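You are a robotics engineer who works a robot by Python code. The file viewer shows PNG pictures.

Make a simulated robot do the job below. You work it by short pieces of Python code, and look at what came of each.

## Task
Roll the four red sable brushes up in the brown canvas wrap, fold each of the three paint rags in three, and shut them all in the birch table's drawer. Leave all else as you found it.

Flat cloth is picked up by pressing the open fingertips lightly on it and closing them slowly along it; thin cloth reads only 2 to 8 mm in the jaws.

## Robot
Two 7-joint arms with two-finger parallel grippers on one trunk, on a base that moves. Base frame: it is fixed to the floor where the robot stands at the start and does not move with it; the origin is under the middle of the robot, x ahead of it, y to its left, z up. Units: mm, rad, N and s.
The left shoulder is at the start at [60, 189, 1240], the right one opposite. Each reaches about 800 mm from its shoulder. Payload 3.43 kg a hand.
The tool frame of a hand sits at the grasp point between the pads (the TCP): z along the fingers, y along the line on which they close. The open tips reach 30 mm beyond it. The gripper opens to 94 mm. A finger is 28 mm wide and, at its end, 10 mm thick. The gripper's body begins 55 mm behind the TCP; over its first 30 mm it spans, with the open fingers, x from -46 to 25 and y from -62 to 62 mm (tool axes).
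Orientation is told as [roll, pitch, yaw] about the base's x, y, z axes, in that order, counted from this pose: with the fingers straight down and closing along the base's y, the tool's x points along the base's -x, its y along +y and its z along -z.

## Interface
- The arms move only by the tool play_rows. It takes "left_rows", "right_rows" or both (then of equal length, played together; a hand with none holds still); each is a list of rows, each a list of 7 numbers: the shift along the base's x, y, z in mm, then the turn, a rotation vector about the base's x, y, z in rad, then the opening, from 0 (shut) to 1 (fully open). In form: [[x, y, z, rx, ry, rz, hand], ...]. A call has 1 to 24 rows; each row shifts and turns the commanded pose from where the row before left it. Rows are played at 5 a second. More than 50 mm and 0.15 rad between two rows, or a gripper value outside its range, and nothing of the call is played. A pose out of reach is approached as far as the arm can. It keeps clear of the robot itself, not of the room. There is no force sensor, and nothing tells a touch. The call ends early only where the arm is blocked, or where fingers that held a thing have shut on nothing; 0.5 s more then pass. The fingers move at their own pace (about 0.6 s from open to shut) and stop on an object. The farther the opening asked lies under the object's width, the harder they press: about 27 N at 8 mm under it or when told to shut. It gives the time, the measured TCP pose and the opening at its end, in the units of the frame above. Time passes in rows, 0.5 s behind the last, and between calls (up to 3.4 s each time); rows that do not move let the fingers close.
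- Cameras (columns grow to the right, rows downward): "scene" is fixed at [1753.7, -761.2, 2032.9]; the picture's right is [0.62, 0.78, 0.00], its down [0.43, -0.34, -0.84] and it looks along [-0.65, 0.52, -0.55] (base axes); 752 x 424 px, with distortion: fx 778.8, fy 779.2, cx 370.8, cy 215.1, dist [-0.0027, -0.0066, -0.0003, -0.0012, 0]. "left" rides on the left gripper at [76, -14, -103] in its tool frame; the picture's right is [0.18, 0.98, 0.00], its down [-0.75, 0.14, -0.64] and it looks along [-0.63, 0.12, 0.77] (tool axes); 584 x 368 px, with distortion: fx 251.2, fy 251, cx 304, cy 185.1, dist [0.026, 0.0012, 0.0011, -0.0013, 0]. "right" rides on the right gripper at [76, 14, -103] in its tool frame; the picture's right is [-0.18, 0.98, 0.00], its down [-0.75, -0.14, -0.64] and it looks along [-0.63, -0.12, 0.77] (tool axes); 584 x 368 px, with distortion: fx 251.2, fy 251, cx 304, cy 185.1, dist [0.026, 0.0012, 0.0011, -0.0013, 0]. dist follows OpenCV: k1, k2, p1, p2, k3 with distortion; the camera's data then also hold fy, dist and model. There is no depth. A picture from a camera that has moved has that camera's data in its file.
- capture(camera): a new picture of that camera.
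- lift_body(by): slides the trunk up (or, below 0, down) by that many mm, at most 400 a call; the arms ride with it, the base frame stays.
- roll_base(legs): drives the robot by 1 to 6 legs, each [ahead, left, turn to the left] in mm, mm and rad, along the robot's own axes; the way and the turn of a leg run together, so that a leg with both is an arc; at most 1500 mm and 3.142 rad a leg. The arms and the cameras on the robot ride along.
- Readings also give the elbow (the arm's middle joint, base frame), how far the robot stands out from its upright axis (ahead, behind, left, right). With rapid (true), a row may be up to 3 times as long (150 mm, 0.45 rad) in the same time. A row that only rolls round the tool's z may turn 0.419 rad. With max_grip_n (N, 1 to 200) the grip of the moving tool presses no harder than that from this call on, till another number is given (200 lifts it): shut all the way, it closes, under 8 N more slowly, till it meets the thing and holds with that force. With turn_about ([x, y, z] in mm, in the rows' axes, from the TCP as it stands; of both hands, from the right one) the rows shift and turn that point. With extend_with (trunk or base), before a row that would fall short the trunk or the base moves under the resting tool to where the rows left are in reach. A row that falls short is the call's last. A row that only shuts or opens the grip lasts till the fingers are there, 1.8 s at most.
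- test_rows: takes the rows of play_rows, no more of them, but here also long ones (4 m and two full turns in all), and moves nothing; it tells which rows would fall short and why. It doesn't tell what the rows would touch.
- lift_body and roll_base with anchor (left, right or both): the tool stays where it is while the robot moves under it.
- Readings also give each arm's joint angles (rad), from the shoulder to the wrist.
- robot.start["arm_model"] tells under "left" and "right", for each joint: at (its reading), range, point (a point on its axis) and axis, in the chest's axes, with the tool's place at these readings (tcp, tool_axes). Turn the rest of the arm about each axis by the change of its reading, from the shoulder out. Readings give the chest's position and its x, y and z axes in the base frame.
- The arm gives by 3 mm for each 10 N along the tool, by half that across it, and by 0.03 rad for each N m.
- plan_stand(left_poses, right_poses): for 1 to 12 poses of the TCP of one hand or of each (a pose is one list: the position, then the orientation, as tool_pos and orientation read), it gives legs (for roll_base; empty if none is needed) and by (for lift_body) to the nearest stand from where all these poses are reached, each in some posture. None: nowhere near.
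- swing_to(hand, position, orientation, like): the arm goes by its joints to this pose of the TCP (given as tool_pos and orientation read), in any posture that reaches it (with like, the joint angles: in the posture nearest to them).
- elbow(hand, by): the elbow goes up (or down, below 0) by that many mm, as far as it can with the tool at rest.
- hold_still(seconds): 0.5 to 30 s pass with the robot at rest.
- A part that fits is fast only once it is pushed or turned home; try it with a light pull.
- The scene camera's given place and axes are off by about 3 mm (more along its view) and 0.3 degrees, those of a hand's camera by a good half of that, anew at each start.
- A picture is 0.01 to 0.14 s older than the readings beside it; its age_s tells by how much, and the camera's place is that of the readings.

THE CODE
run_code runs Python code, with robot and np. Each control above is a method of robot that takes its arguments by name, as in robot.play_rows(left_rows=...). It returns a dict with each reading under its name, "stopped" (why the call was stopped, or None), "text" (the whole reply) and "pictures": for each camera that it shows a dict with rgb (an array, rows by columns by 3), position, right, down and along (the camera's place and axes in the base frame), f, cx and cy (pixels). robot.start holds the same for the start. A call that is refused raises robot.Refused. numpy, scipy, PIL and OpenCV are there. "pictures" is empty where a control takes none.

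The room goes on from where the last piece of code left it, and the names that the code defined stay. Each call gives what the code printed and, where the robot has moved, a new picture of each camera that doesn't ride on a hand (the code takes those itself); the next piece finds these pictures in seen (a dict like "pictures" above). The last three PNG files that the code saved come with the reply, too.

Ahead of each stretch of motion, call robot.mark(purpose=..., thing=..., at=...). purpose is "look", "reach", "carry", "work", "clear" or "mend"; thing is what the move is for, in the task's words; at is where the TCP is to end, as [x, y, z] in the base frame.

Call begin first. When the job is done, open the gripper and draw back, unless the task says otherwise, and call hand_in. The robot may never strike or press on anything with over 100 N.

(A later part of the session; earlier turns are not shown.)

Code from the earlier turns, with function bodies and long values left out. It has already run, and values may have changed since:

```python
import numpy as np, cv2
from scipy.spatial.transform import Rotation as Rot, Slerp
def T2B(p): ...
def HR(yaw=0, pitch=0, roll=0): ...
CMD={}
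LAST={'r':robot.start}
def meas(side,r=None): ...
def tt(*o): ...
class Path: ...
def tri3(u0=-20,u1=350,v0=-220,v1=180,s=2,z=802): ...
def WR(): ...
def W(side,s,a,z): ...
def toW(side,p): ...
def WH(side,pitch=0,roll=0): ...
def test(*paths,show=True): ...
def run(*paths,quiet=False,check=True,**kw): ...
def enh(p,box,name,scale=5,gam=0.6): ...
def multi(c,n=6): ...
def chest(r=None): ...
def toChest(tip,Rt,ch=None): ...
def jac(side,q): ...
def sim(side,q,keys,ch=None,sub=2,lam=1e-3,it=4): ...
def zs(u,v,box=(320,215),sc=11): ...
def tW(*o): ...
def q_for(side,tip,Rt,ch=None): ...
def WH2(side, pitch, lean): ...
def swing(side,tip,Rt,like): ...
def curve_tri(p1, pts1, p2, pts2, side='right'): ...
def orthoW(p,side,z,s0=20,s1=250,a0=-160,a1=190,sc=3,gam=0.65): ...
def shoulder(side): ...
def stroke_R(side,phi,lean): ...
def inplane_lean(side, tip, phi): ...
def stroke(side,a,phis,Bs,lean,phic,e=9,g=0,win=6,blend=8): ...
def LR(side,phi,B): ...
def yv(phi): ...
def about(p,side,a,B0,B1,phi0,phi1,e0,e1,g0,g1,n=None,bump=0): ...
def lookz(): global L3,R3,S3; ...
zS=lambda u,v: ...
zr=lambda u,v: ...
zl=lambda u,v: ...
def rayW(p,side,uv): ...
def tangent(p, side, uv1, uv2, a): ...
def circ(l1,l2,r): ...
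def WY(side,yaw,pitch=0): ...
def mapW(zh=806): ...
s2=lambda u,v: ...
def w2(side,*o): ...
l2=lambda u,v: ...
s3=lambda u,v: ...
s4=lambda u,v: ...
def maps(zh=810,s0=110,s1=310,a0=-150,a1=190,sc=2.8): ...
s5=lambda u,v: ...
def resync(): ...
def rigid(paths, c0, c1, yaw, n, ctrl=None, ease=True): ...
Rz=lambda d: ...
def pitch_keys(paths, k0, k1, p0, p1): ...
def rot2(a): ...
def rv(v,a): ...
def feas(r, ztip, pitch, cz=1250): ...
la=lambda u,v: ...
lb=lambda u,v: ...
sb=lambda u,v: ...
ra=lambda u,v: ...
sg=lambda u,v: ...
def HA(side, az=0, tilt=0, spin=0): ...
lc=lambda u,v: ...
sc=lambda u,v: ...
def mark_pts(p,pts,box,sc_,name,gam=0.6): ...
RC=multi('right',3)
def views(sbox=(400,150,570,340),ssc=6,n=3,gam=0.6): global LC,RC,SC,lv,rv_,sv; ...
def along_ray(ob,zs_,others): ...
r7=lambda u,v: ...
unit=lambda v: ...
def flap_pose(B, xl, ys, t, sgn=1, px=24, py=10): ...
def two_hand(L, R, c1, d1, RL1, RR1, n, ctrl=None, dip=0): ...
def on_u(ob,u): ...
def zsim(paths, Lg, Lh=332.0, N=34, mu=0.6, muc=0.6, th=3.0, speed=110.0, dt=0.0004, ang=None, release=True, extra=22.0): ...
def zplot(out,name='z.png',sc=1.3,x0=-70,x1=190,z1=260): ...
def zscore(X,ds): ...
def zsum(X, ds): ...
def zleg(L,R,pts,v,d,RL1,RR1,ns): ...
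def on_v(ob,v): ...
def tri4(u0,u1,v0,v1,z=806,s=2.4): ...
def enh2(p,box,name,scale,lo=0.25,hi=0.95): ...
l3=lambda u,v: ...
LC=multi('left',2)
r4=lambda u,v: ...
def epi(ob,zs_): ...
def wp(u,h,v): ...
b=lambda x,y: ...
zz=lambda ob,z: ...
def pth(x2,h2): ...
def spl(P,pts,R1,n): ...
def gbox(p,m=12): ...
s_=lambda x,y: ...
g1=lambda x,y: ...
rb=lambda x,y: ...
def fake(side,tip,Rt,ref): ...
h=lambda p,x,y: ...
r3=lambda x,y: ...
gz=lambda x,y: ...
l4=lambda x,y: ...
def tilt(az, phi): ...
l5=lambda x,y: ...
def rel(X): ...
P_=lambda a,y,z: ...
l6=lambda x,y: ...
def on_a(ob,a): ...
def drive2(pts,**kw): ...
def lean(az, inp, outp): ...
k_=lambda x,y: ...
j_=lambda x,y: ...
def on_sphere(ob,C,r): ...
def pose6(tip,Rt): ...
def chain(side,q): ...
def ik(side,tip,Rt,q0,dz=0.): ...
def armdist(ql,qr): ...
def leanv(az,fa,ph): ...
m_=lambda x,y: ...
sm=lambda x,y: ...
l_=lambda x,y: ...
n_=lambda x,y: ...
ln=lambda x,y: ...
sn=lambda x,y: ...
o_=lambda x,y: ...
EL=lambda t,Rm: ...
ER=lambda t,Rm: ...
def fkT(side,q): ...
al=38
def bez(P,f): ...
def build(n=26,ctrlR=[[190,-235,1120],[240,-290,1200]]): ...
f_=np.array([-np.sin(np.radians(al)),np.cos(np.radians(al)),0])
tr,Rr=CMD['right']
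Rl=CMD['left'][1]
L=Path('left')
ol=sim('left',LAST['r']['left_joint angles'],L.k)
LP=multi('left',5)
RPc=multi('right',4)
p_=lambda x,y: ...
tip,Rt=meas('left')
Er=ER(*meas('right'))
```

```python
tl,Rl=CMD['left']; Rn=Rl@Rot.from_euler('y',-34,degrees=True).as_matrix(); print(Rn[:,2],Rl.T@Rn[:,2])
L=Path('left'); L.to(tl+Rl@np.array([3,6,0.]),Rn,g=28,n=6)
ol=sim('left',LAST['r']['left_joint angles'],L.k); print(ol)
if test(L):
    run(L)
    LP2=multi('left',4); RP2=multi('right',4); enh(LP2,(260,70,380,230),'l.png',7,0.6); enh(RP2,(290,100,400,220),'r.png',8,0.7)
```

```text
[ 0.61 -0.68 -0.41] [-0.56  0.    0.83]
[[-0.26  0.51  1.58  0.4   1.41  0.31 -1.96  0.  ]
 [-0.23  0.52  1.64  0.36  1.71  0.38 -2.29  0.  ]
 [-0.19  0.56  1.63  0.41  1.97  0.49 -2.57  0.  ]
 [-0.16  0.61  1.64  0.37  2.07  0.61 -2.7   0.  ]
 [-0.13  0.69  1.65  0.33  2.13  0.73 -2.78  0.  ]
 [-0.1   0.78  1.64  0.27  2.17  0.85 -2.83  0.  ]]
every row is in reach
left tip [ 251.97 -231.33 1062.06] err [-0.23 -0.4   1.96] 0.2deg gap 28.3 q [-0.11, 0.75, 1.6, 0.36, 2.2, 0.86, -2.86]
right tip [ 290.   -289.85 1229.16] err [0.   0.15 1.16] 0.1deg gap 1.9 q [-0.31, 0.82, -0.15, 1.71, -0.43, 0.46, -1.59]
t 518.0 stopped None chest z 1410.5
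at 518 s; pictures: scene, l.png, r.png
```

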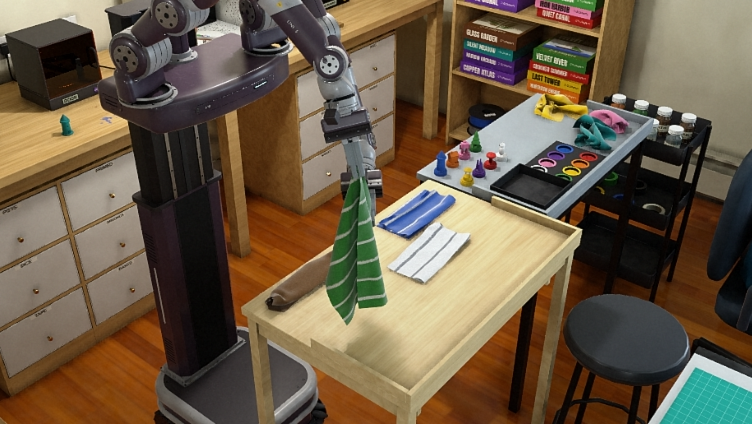

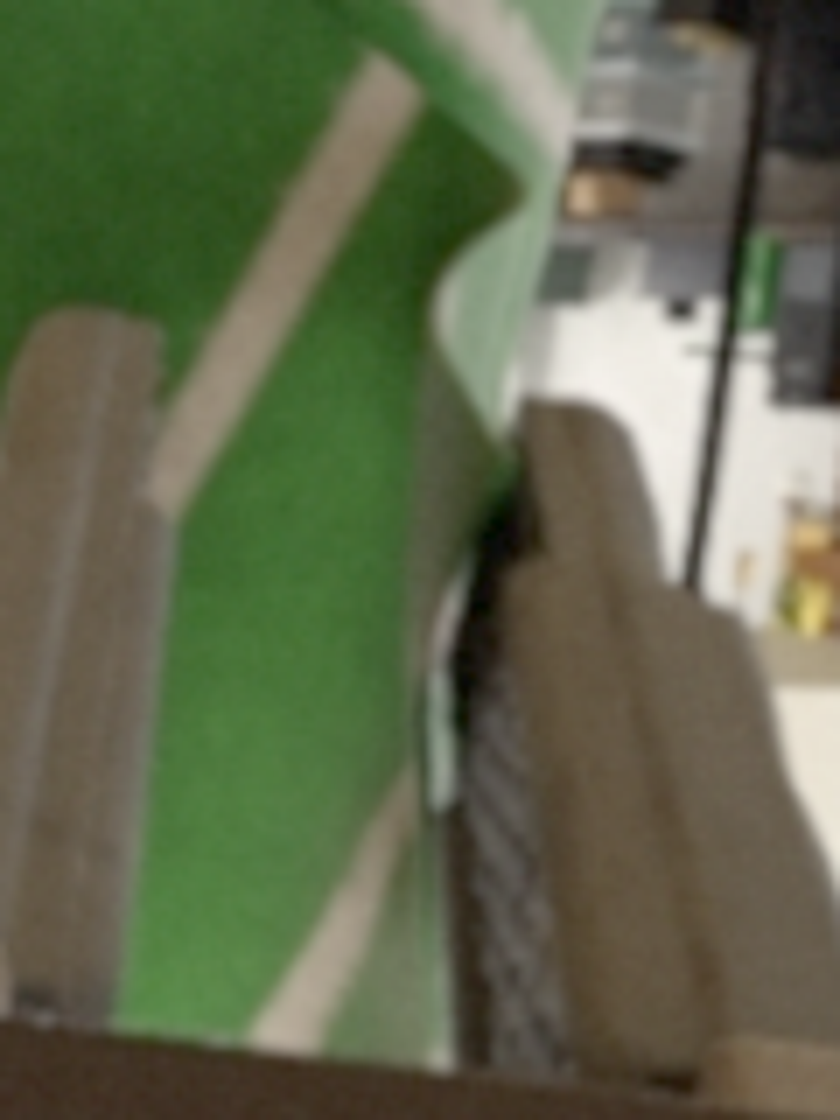

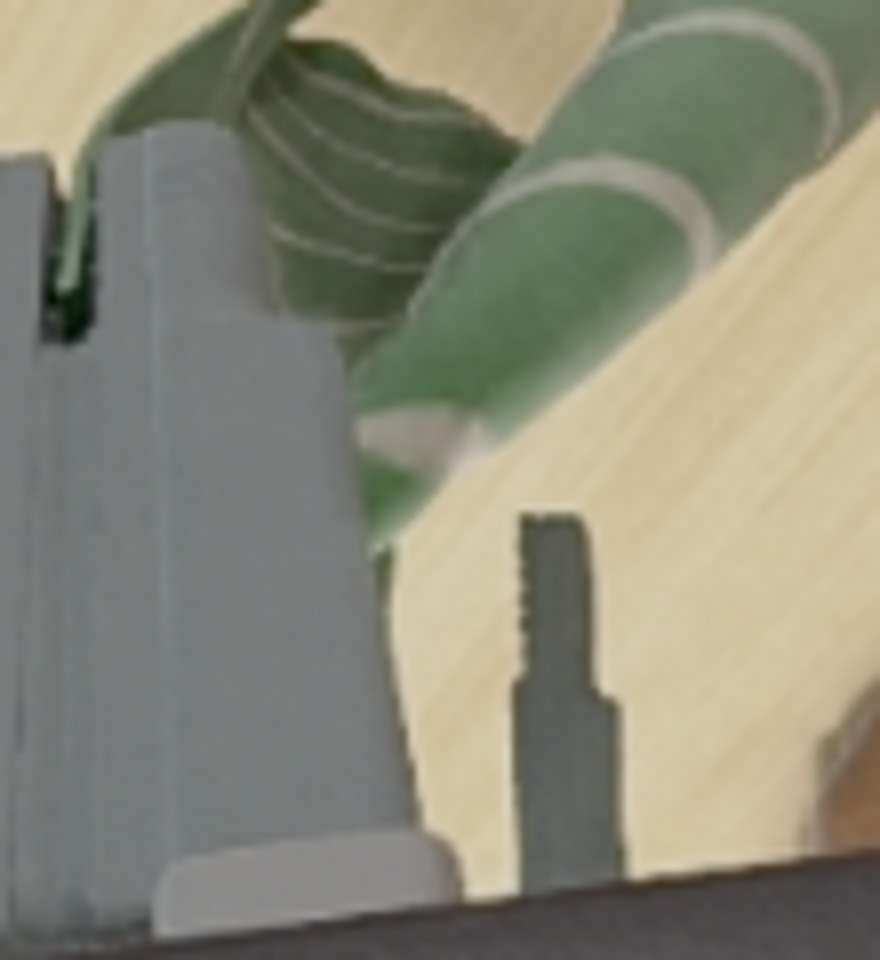

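```python
p2=lambda x,y:(LP2,260+x/7-.5,70+y/7-.5)
tip,Rt=meas('left')
for nm,a_,b_ in (('C',(545,258),(517,470)),('s1',(485,378),(440,305)),('s2',(385,335),(398,72)),('kink',(525,810),(445,810))):
    X,er=tt(p_(*a_),p2(*b_)); print(nm,X.round(0),er,(Rt.T@(X-tip)).round(0),round(np.linalg.norm(X-Er)))
```

```text
C [ 245. -207. 1055.] [3.1, 3.1] [ 17.   9. -18.] 204
s1 [ 267. -232. 1044.] [0.1, 0.1] [13. 10. 17.] 206
s2 [ 283. -256. 1022.] [0.6, 0.6] [22.  5. 52.] 224
kink [ 266. -226. 1089.] [1.6, 1.6] [-25.  16.  -6.] 164
at 518 s; pictures: none, as the robot has not moved
```

```python
L=Path('left'); L.by(Rn@np.array([1,4,11.]),g=22,n=2); L.grip(8,1); L.grip(0,2); L.wait(2)
robot.mark(purpose='mend',thing='green paint rag (grip anew)',at=T2B(L.cur[0]-30*Rn[:,2]).tolist())
try: run(L,max_grip_n=18)
except RuntimeError as e_: print(e_)
LP3=multi('left',3); enh(LP3,(260,70,380,230),'l.png',5,0.6)
print(np.linalg.norm(meas('left')[0]-meas('right')[0]))
```

```text
left tip [ 261.79 -236.74 1056.56] err [ 0.02 -1.24  1.5 ] 0.2deg gap 6.0 q [-0.12, 0.81, 1.55, 0.34, 2.2, 0.84, -2.85]
right tip [ 289.62 -290.18 1229.26] err [-0.38 -0.18  1.26] 0.1deg gap 1.9 q [-0.31, 0.82, -0.15, 1.71, -0.43, 0.46, -1.59]
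t 520.8 stopped None chest z 1410.5
182.91317074508197
at 521 s; pictures: scene, l.png
```

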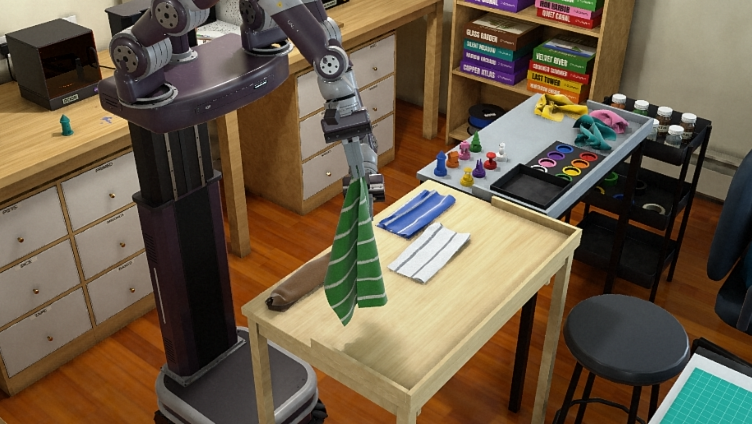

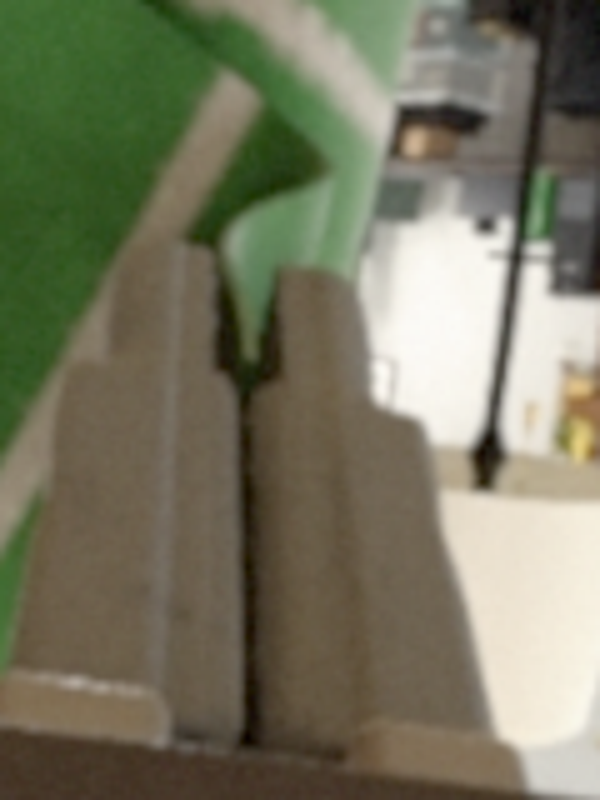

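```python
F=132.; VC=-218.
L=Path('left'); R=Path('right')
two_hand(L,R,wp(F+143,352,VC),[0,196,0],HR(-90,-12,6),HR(90,-12,-6),14,ctrl=[[272,-245,1215]],dip=3)
print([round(max(r_[0][2]-388,l_[0][2]-330)) for l_,r_ in zip(L.k,R.k)])
ol=sim('left',LAST['r']['left_joint angles'],L.k); orr=sim('right',LAST['r']['right_joint angles'],R.k); print(ol[1::3],orr[1::3],[round(armdist(a[:7],b[:7])) for a,b in zip(ol,orr)])
if test(L,R):
    robot.mark(purpose='work',thing='green paint rag',at=T2B(L.cur[0]+[0,0,30]).tolist())
    run(L,R,max_grip_n=18)
    views((300,130,470,340),5)
```

```text
[842, 843, 844, 846, 847, 847, 847, 841, 830, 817, 812, 815, 819, 824]
[[-0.09  0.64  1.54  0.46  1.99  0.69 -2.78  0.  ]
 [-0.09  0.44  1.38  0.74  1.6   0.49 -2.56  0.  ]
 [-0.1   0.46  0.96  1.12  1.06  0.35 -2.2   0.  ]
 [-0.15  0.67  0.49  1.37  0.28  0.33 -1.56  0.  ]
 [-0.23  0.74  0.39  1.3  -0.28  0.55 -1.12  0.  ]] [[-0.29  0.83 -0.16  1.7  -0.4   0.49 -1.54  0.  ]
 [-0.26  0.82 -0.16  1.7  -0.36  0.53 -1.47  0.  ]
 [-0.26  0.84 -0.16  1.68 -0.33  0.57 -1.35  0.  ]
 [-0.26  0.91 -0.14  1.65 -0.33  0.54 -1.19  0.  ]
 [-0.26  0.99 -0.12  1.61 -0.32  0.51 -1.05  0.  ]] [242, 238, 234, 229, 224, 219, 213, 208, 203, 197, 192, 181, 165, 148]
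every row is in reach
left tip [ 275.36 -121.06 1156.  ] err [ 0.36 -1.06  2.5 ] 0.3deg gap 6.0 q [-0.24, 0.73, 0.39, 1.3, -0.29, 0.56, -1.11]
right tip [ 274.89 -316.55 1155.35] err [-0.11 -0.55  1.85] 0.5deg gap 1.9 q [-0.26, 0.96, -0.09, 1.61, -0.33, 0.49, -1.05]
t 524.4 stopped None chest z 1410.5
at 526 s; pictures: scene, s.png, r.png, l.png
```

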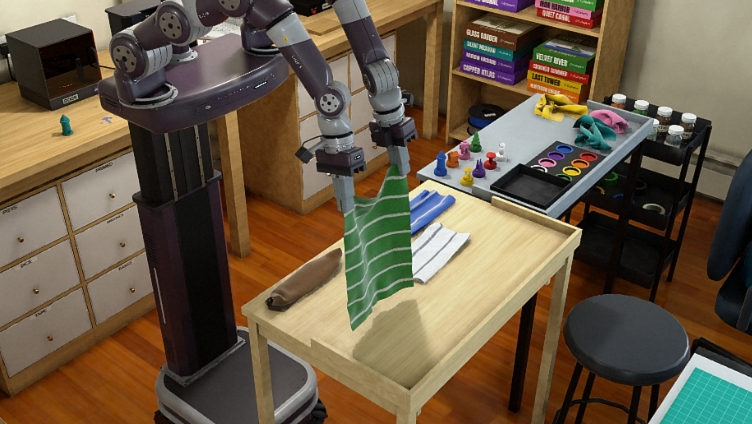

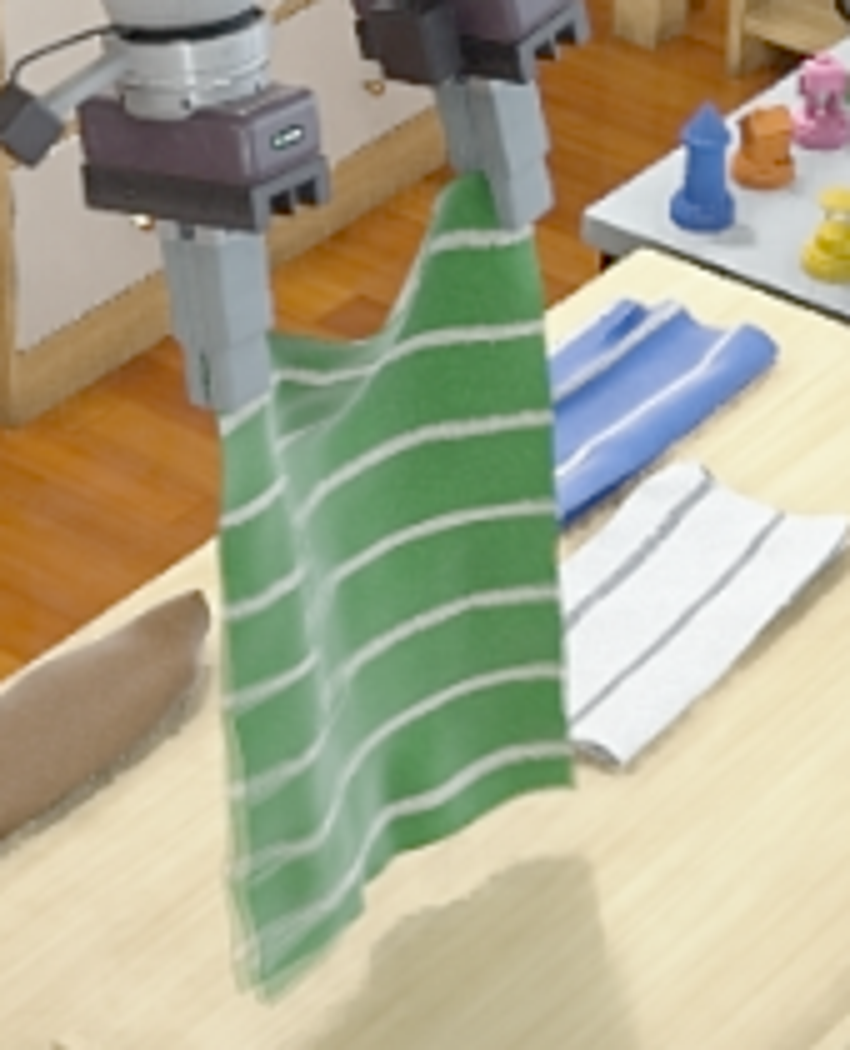

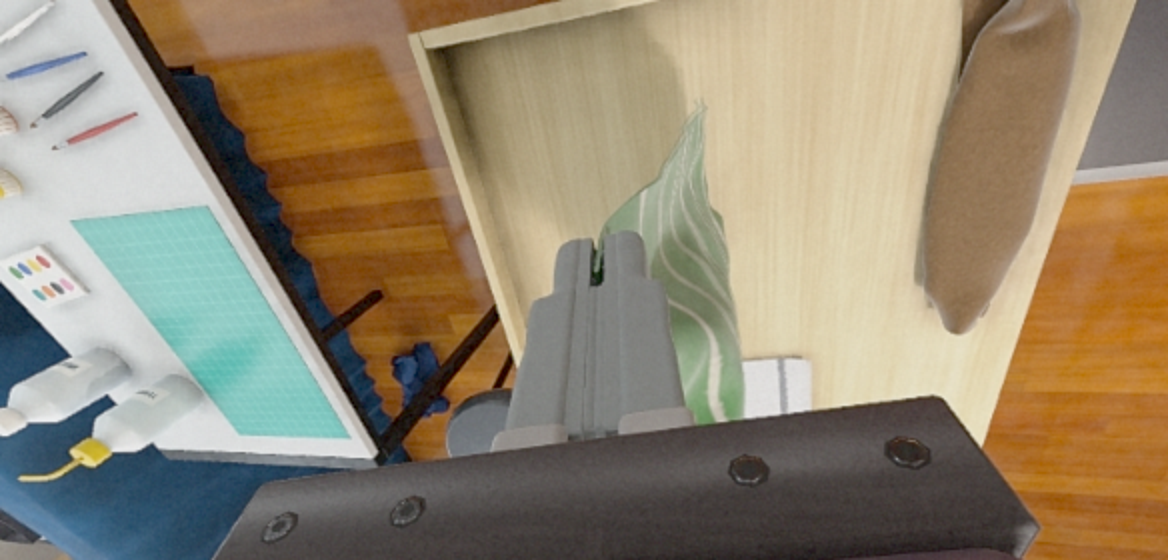

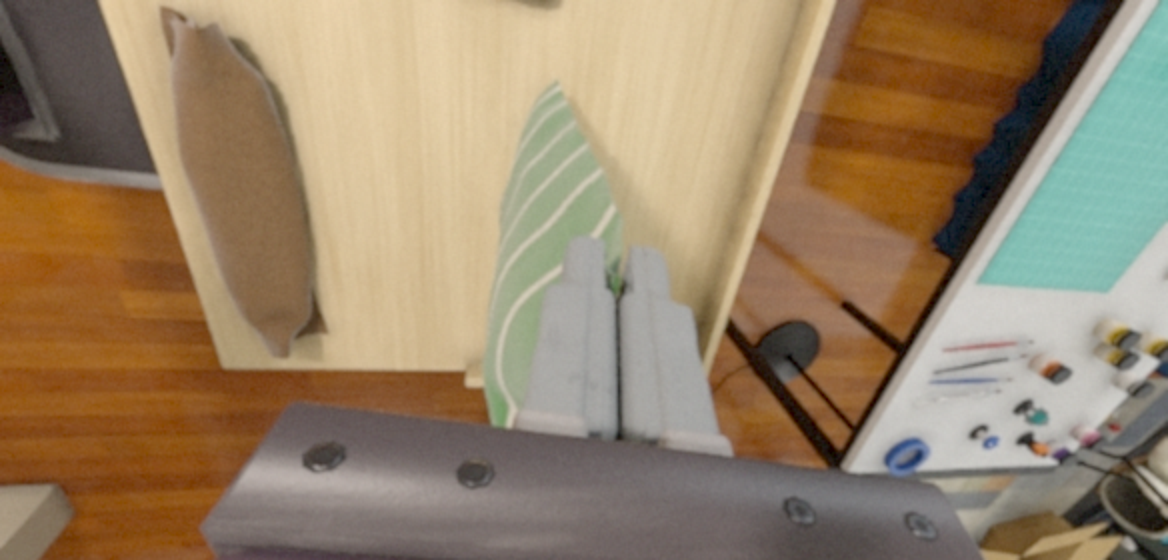

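```python
L=Path('left'); R=Path('right')
L.to(wp(F+143,347,VC+104),HR(-90,-12,5),n=3); R.to(wp(F+143,347,VC-104),HR(90,-12,-5),n=3)
run(L,R,max_grip_n=18)
views((300,130,470,340),5)
```

```text
left tip [ 274.65 -114.72 1150.61] err [-0.35 -0.72  2.11] 0.5deg gap 6.0 q [-0.22, 0.73, 0.4, 1.32, -0.27, 0.52, -1.14]
right tip [ 274.68 -321.52 1150.56] err [-0.32  0.48  2.06] 0.2deg gap 1.9 q [-0.24, 0.96, -0.09, 1.62, -0.28, 0.48, -1.09]
t 527.0 stopped None chest z 1410.5
at 528 s; pictures: scene, s.png, r.png, l.png
```

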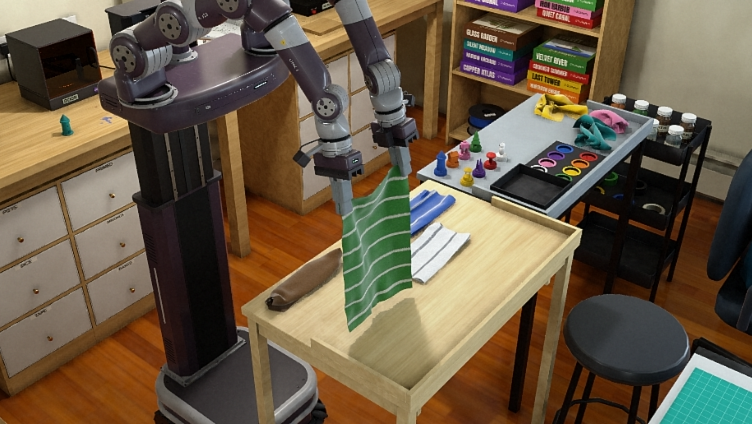

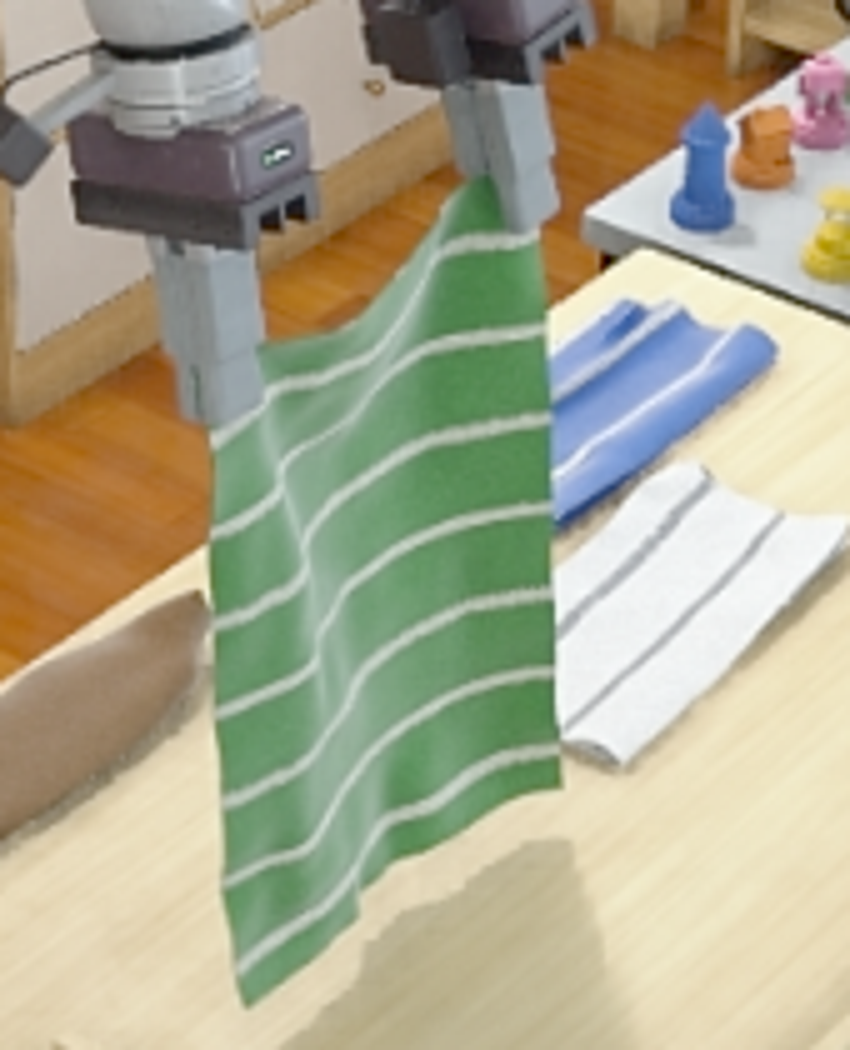

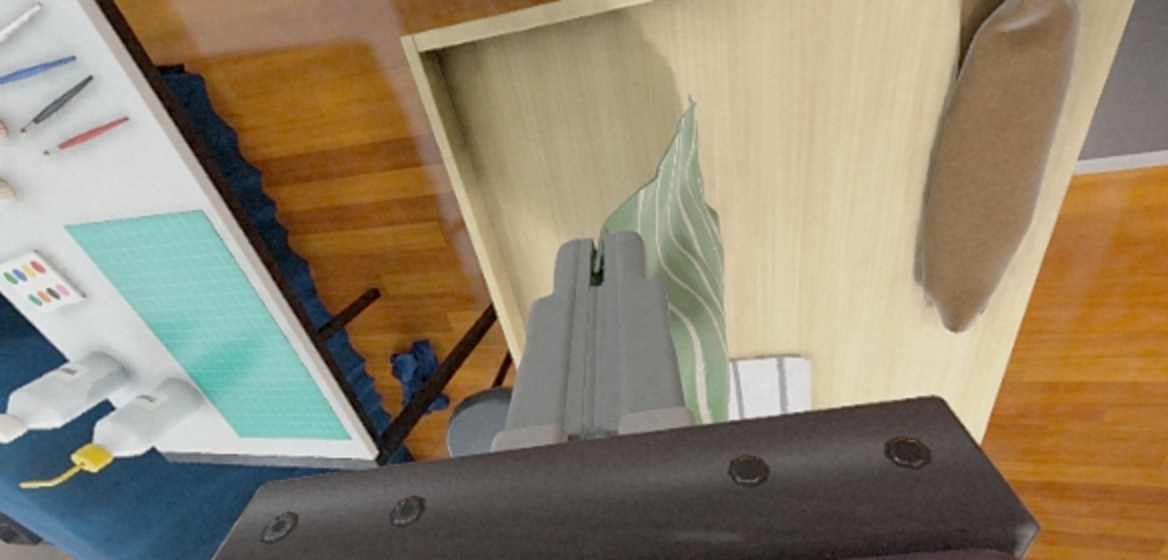

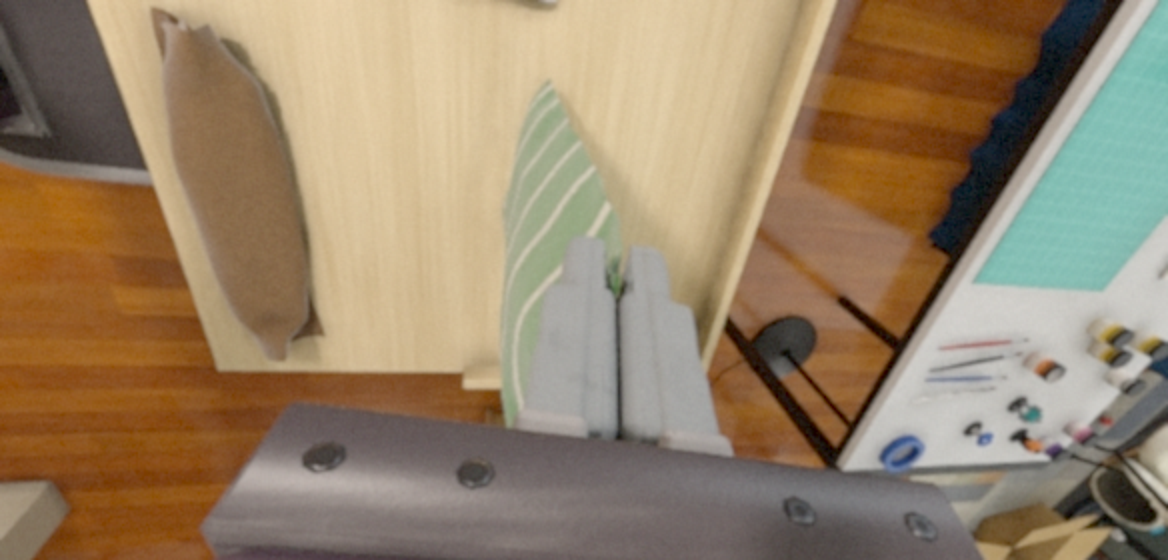

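```python
print('BR',tt(sv(248,1008),rv_(692,97)),'BL',tt(sv(563,788),lv(550,80)))
L=Path('left'); R=Path('right')
for P,sg,yw in ((L,1,-90),(R,-1,90)):
    v=VC+sg*105.5
    P.to(wp(F-8,259,v),HR(yw,-6,4*sg),n=12,ease=False); P.to(wp(F+128,127,v),HR(yw,-10,4*sg),n=13,ease=False)
    P.to(wp(F+105,76,v),HR(yw,-12,4*sg),n=5); P.to(wp(F+30,16,v),HR(yw,-14,4*sg),n=10); P.to(wp(F-15,20,v),HR(yw,-8,4*sg),n=5)
ol=sim('left',LAST['r']['left_joint angles'],L.k); orr=sim('right',LAST['r']['right_joint angles'],R.k); print(ol[2::4]); print(orr[2::4])
```

```text
BR (array([ 278.49, -319.87,  820.28]), [0.5, 0.5]) BL (array([298.83, -98.57, 823.67]), [1.6, 1.6])
[[-0.23  0.68  0.47  1.41 -0.29  0.42 -1.1   0.  ]
 [-0.24  0.63  0.58  1.52 -0.37  0.3  -0.99  0.  ]
 [-0.27  0.57  0.74  1.57 -0.51  0.2  -0.82  0.  ]
 [-0.25  0.71  0.74  1.42 -0.54  0.19 -0.8   0.  ]
 [-0.23  0.95  0.62  1.25 -0.48  0.21 -0.89  0.  ]
 [-0.21  1.21  0.47  1.06 -0.38  0.27 -1.01  0.  ]
 [-0.21  1.38  0.42  0.91 -0.39  0.28 -1.01  0.  ]
 [-0.22  1.43  0.53  0.81 -0.56  0.21 -0.82  0.  ]
 [-0.24  1.39  0.79  0.63 -0.76  0.17 -0.6   0.  ]
 [-0.26  1.4   1.02  0.4  -0.88  0.16 -0.46  0.  ]
 [-0.28  1.35  1.08  0.46 -0.87  0.15 -0.45  0.  ]]
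[[-0.25  0.94 -0.03  1.73 -0.35  0.38 -1.    0.  ]
 [-0.28  0.9   0.06  1.85 -0.5   0.24 -0.81  0.  ]
 [-0.31  0.81  0.29  1.86 -0.84  0.14 -0.43  0.  ]
 [-0.29  0.93  0.32  1.71 -0.89  0.13 -0.39  0.  ]
 [-0.26  1.18  0.14  1.58 -0.74  0.16 -0.58  0.  ]
 [-0.24  1.42 -0.01  1.39 -0.51  0.22 -0.84  0.  ]
 [-0.24  1.58 -0.03  1.23 -0.52  0.23 -0.84  0.  ]
 [-0.25  1.59  0.12  1.14 -0.85  0.16 -0.49  0.  ]
 [-0.27  1.47  0.53  0.89 -1.18  0.14 -0.14  0.  ]
 [-0.3   1.43  0.84  0.62 -1.3   0.14  0.01  0.  ]
 [-0.32  1.38  0.9   0.67 -1.29  0.13  0.03  0.  ]]
at 528 s; pictures: none, as the robot has not moved
```

```python
L=Path('left'); R=Path('right')
for P,sg,yw in ((L,1,-90),(R,-1,90)): P.to(wp(F-4,262,VC+sg*105.5),HR(yw,-4,5*sg),n=12,ease=False)
robot.mark(purpose='work',thing='green paint rag',at=T2B(R.cur[0]+[0,0,30]).tolist())
run(L,R,max_grip_n=18)
views((270,160,440,360),5)
```

```text
left tip [ 126.92 -113.52 1065.69] err [-1.08 -1.02  2.19] 0.3deg gap 6.0 q [-0.28, 0.61, 0.67, 1.61, -0.48, 0.22, -0.83]
right tip [ 127.71 -323.25 1065.57] err [-0.29  0.25  2.07] 0.4deg gap 1.9 q [-0.31, 0.85, 0.23, 1.89, -0.68, 0.16, -0.59]
t 530.3 stopped None chest z 1412.8
at 531 s; pictures: scene, s.png, r.png, l.png
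```

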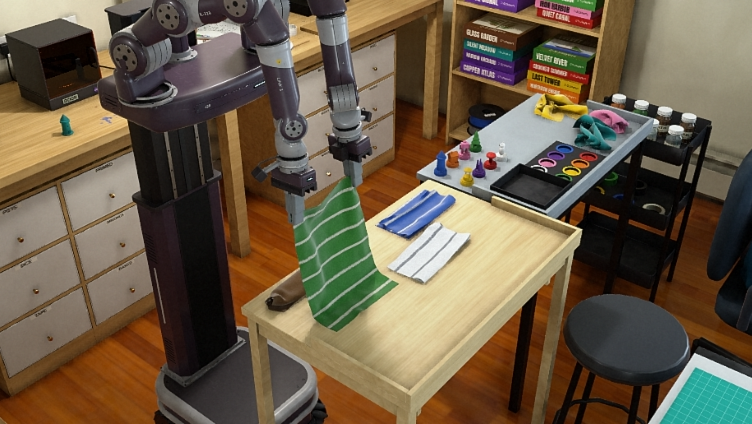

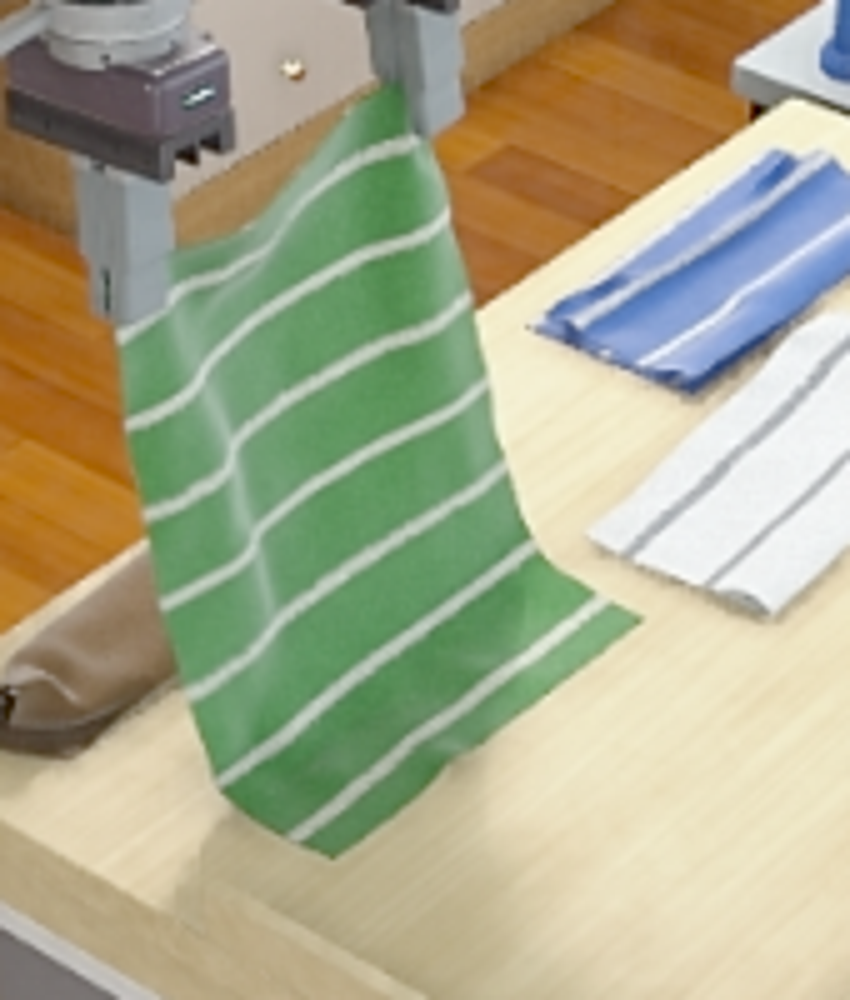

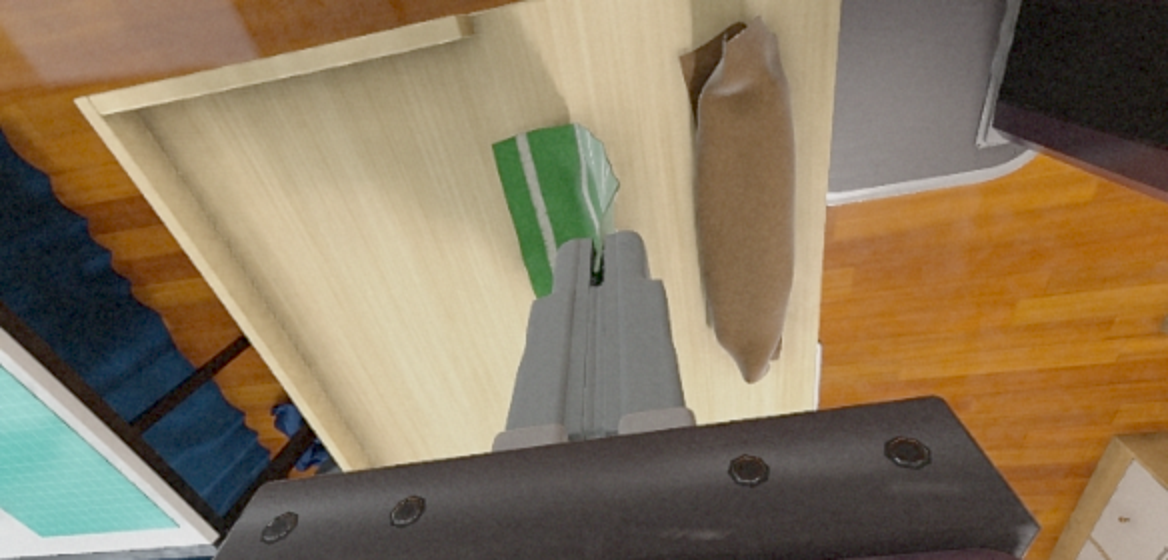

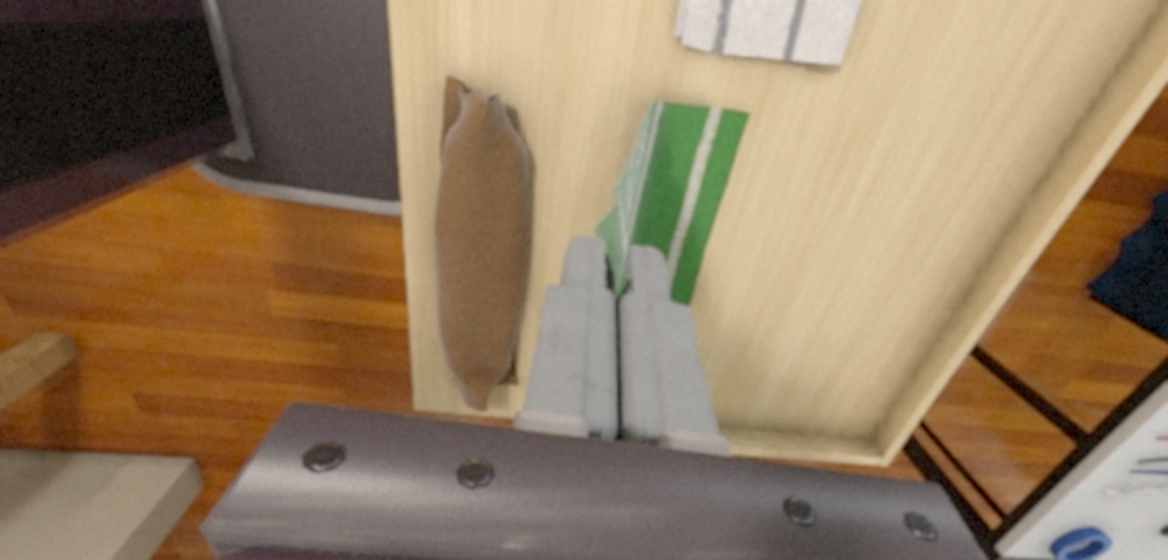

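```python
print('hem R',zz(sv(333,858),803),zz(rv_(492,144),803),zz(rv_(535,295),803),' L',zz(sv(643,621),803),zz(lv(748,113),805),zz(lv(690,303),805))
print('s7',zz(rv_(520,135),803),zz(lv(717,108),805),' s6',zz(rv_(578,124),808),zz(lv(660,102),810))
```

```text
hem R [ 241. -325.  803.] [ 239. -323.  803.] [ 240. -195.  803.]  L [246. -89. 803.] [249. -88. 805.] [ 249. -244.  805.]
s7 [ 216. -325.  803.] [225. -88. 805.]  s6 [ 170. -326.  808.] [182. -91. 810.]
at 531 s; pictures: none, as the robot has not moved
```

```python
L=Path('left'); R=Path('right')
for P,sg,yw,du in ((L,1,-90,3),(R,-1,90,-2)):
    P.to(wp(131+du,247,VC+5+sg*105.5),HR(yw,-4,5*sg),n=2,ease=False); P.to(wp(259+du,128,VC+11+sg*105.5),HR(yw,-8,5*sg),n=12,ease=False)
robot.mark(purpose='work',thing='green paint rag',at=T2B(R.cur[0]+[0,0,30]).tolist())
run(L,R,max_grip_n=18)
views((270,200,440,360),5)
```

```text
left tip [ 260.91 -101.72  931.7 ] err [-1.09 -0.22  2.2 ] 0.1deg gap 6.0 q [-0.19, 1.37, 0.33, 0.95, -0.3, 0.37, -1.12]
right tip [ 255.79 -313.36  930.98] err [-1.21 -0.86  1.48] 0.3deg gap 1.9 q [-0.25, 1.53, -0.02, 1.19, -0.35, 0.34, -1.0]
t 534.2 stopped None chest z 1412.4
at 535 s; pictures: scene, s.png, r.png, l.png
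```

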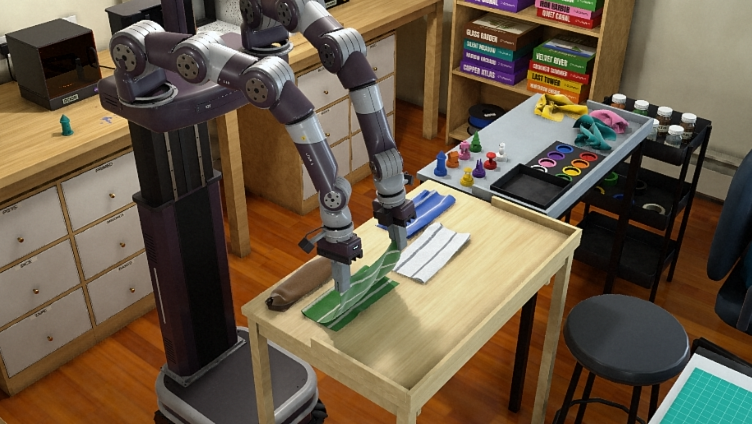

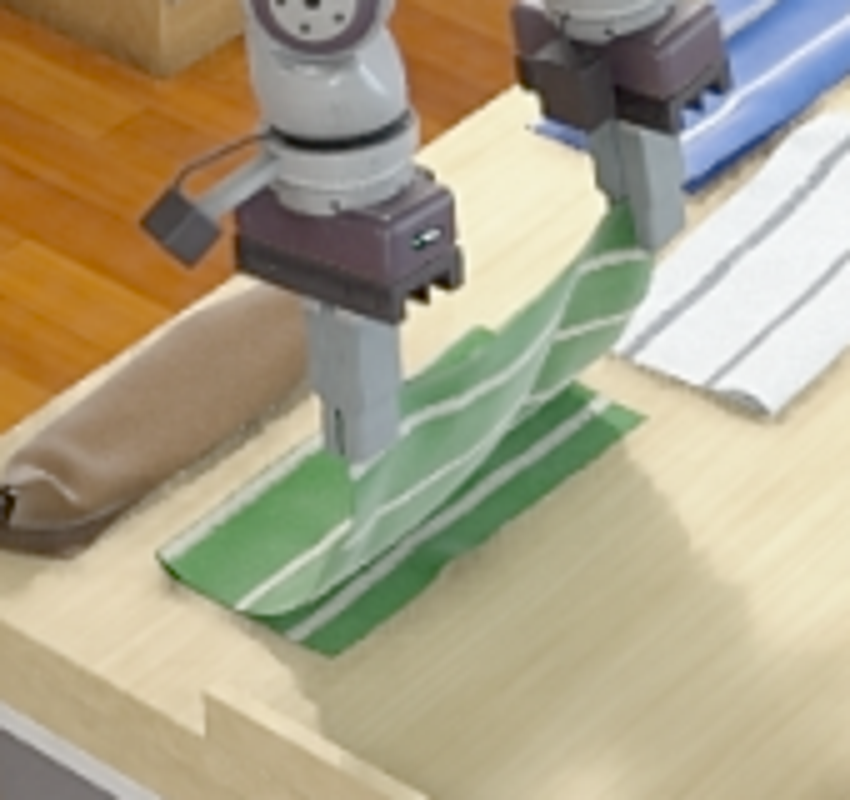

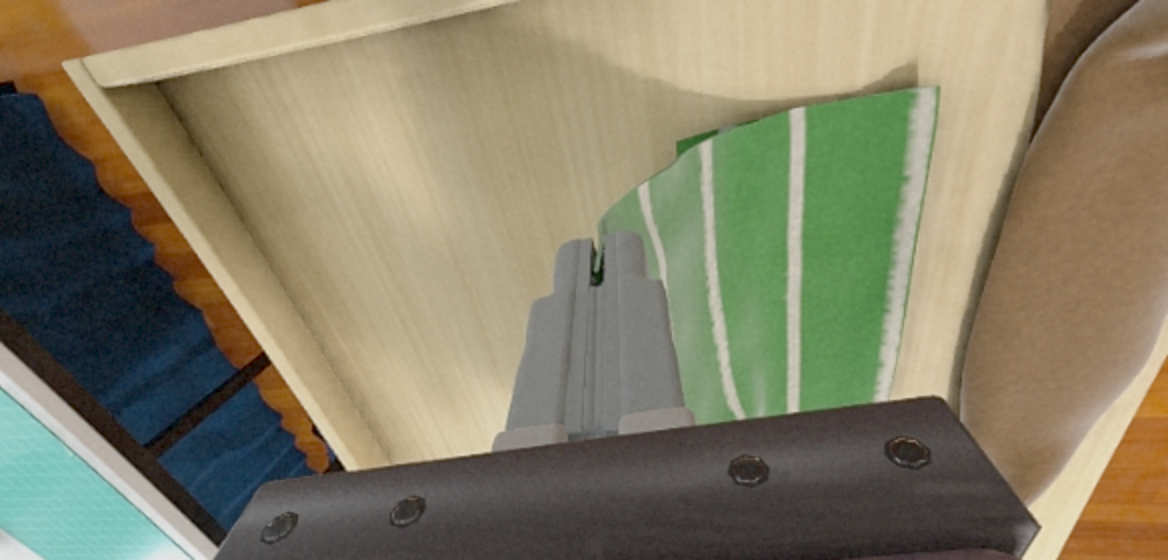

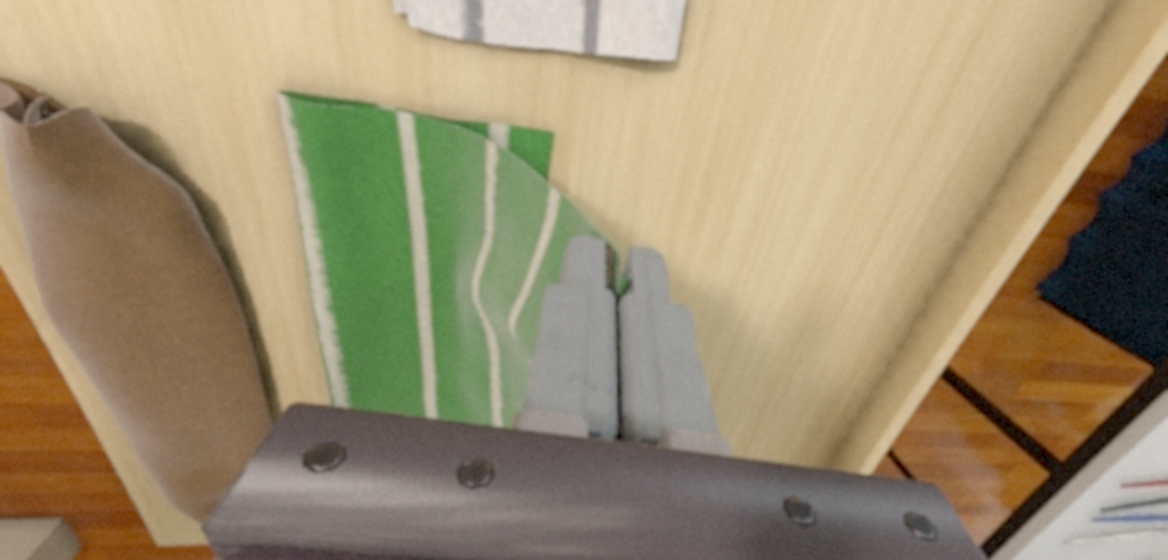

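```python
print('fold1 R',zz(rv_(940,86),810),zz(rv_(895,400),810),' L',zz(lv(279,93),812),zz(lv(331,400),812))
print('hem R',zz(rv_(677,141),803),' L',zz(lv(555,132),805))
print('s5',zz(rv_(926,88),812),zz(lv(283,97),814),'s4',zz(rv_(798,109),808),zz(lv(405,113),810))
```

```text
fold1 R [ 130. -328.  810.] [ 122. -159.  810.]  L [138. -88. 812.] [ 136. -252.  812.]
hem R [ 239. -321.  803.]  L [252. -86. 805.]
s5 [ 136. -329.  812.] [140. -89. 814.] s4 [ 185. -328.  808.] [186. -88. 810.]
at 535 s; pictures: none, as the robot has not moved
```

```python
L=Path('left'); R=Path('right')
for P,sg,yw,du in ((L,1,-90,9),(R,-1,90,0)):
    v=VC+10+sg*105.5
    spl(P,[wp(252+du*0.7,97,v),wp(234+du,81,v),wp(200+du,66,v),wp(169+du,41,v),wp(152+du,15,v)],HR(yw,-12,6*sg),15)
print(sim('left',LAST['r']['left_joint angles'],L.k)[::4]); print(sim('right',LAST['r']['right_joint angles'],R.k)[::4])
robot.mark(purpose='work',thing='green paint rag',at=T2B(R.cur[0]+[0,0,30]).tolist())
run(L,R,max_grip_n=18)
views((270,220,420,350),6)
```

```text
[[-0.19  1.44  0.3   0.89 -0.3   0.39 -1.13  0.  ]
 [-0.2   1.49  0.37  0.86 -0.42  0.3  -0.99  0.  ]
 [-0.23  1.39  0.64  0.8  -0.7   0.2  -0.68  0.  ]
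 [-0.25  1.38  0.89  0.58 -0.88  0.19 -0.48  0.  ]]
[[-0.26  1.59 -0.03  1.13 -0.36  0.36 -0.98  0.  ]
 [-0.28  1.63  0.03  1.12 -0.54  0.27 -0.78  0.  ]
 [-0.31  1.49  0.35  1.06 -1.    0.18 -0.28  0.  ]
 [-0.34  1.43  0.69  0.8  -1.22  0.18 -0.03  0.  ]]
left tip [ 159.1  -103.03  819.11] err [-1.9  -0.53  2.61] 0.1deg gap 6.0 q [-0.27, 1.41, 0.97, 0.47, -0.93, 0.19, -0.41]
right tip [ 150.24 -314.28  818.9 ] err [-1.76 -0.78  2.4 ] 0.4deg gap 1.9 q [-0.35, 1.46, 0.73, 0.76, -1.42, 0.17, 0.17]
t 538.3 stopped None chest z 1411.0
at 538 s; pictures: scene, s.png, r.png, l.png
```

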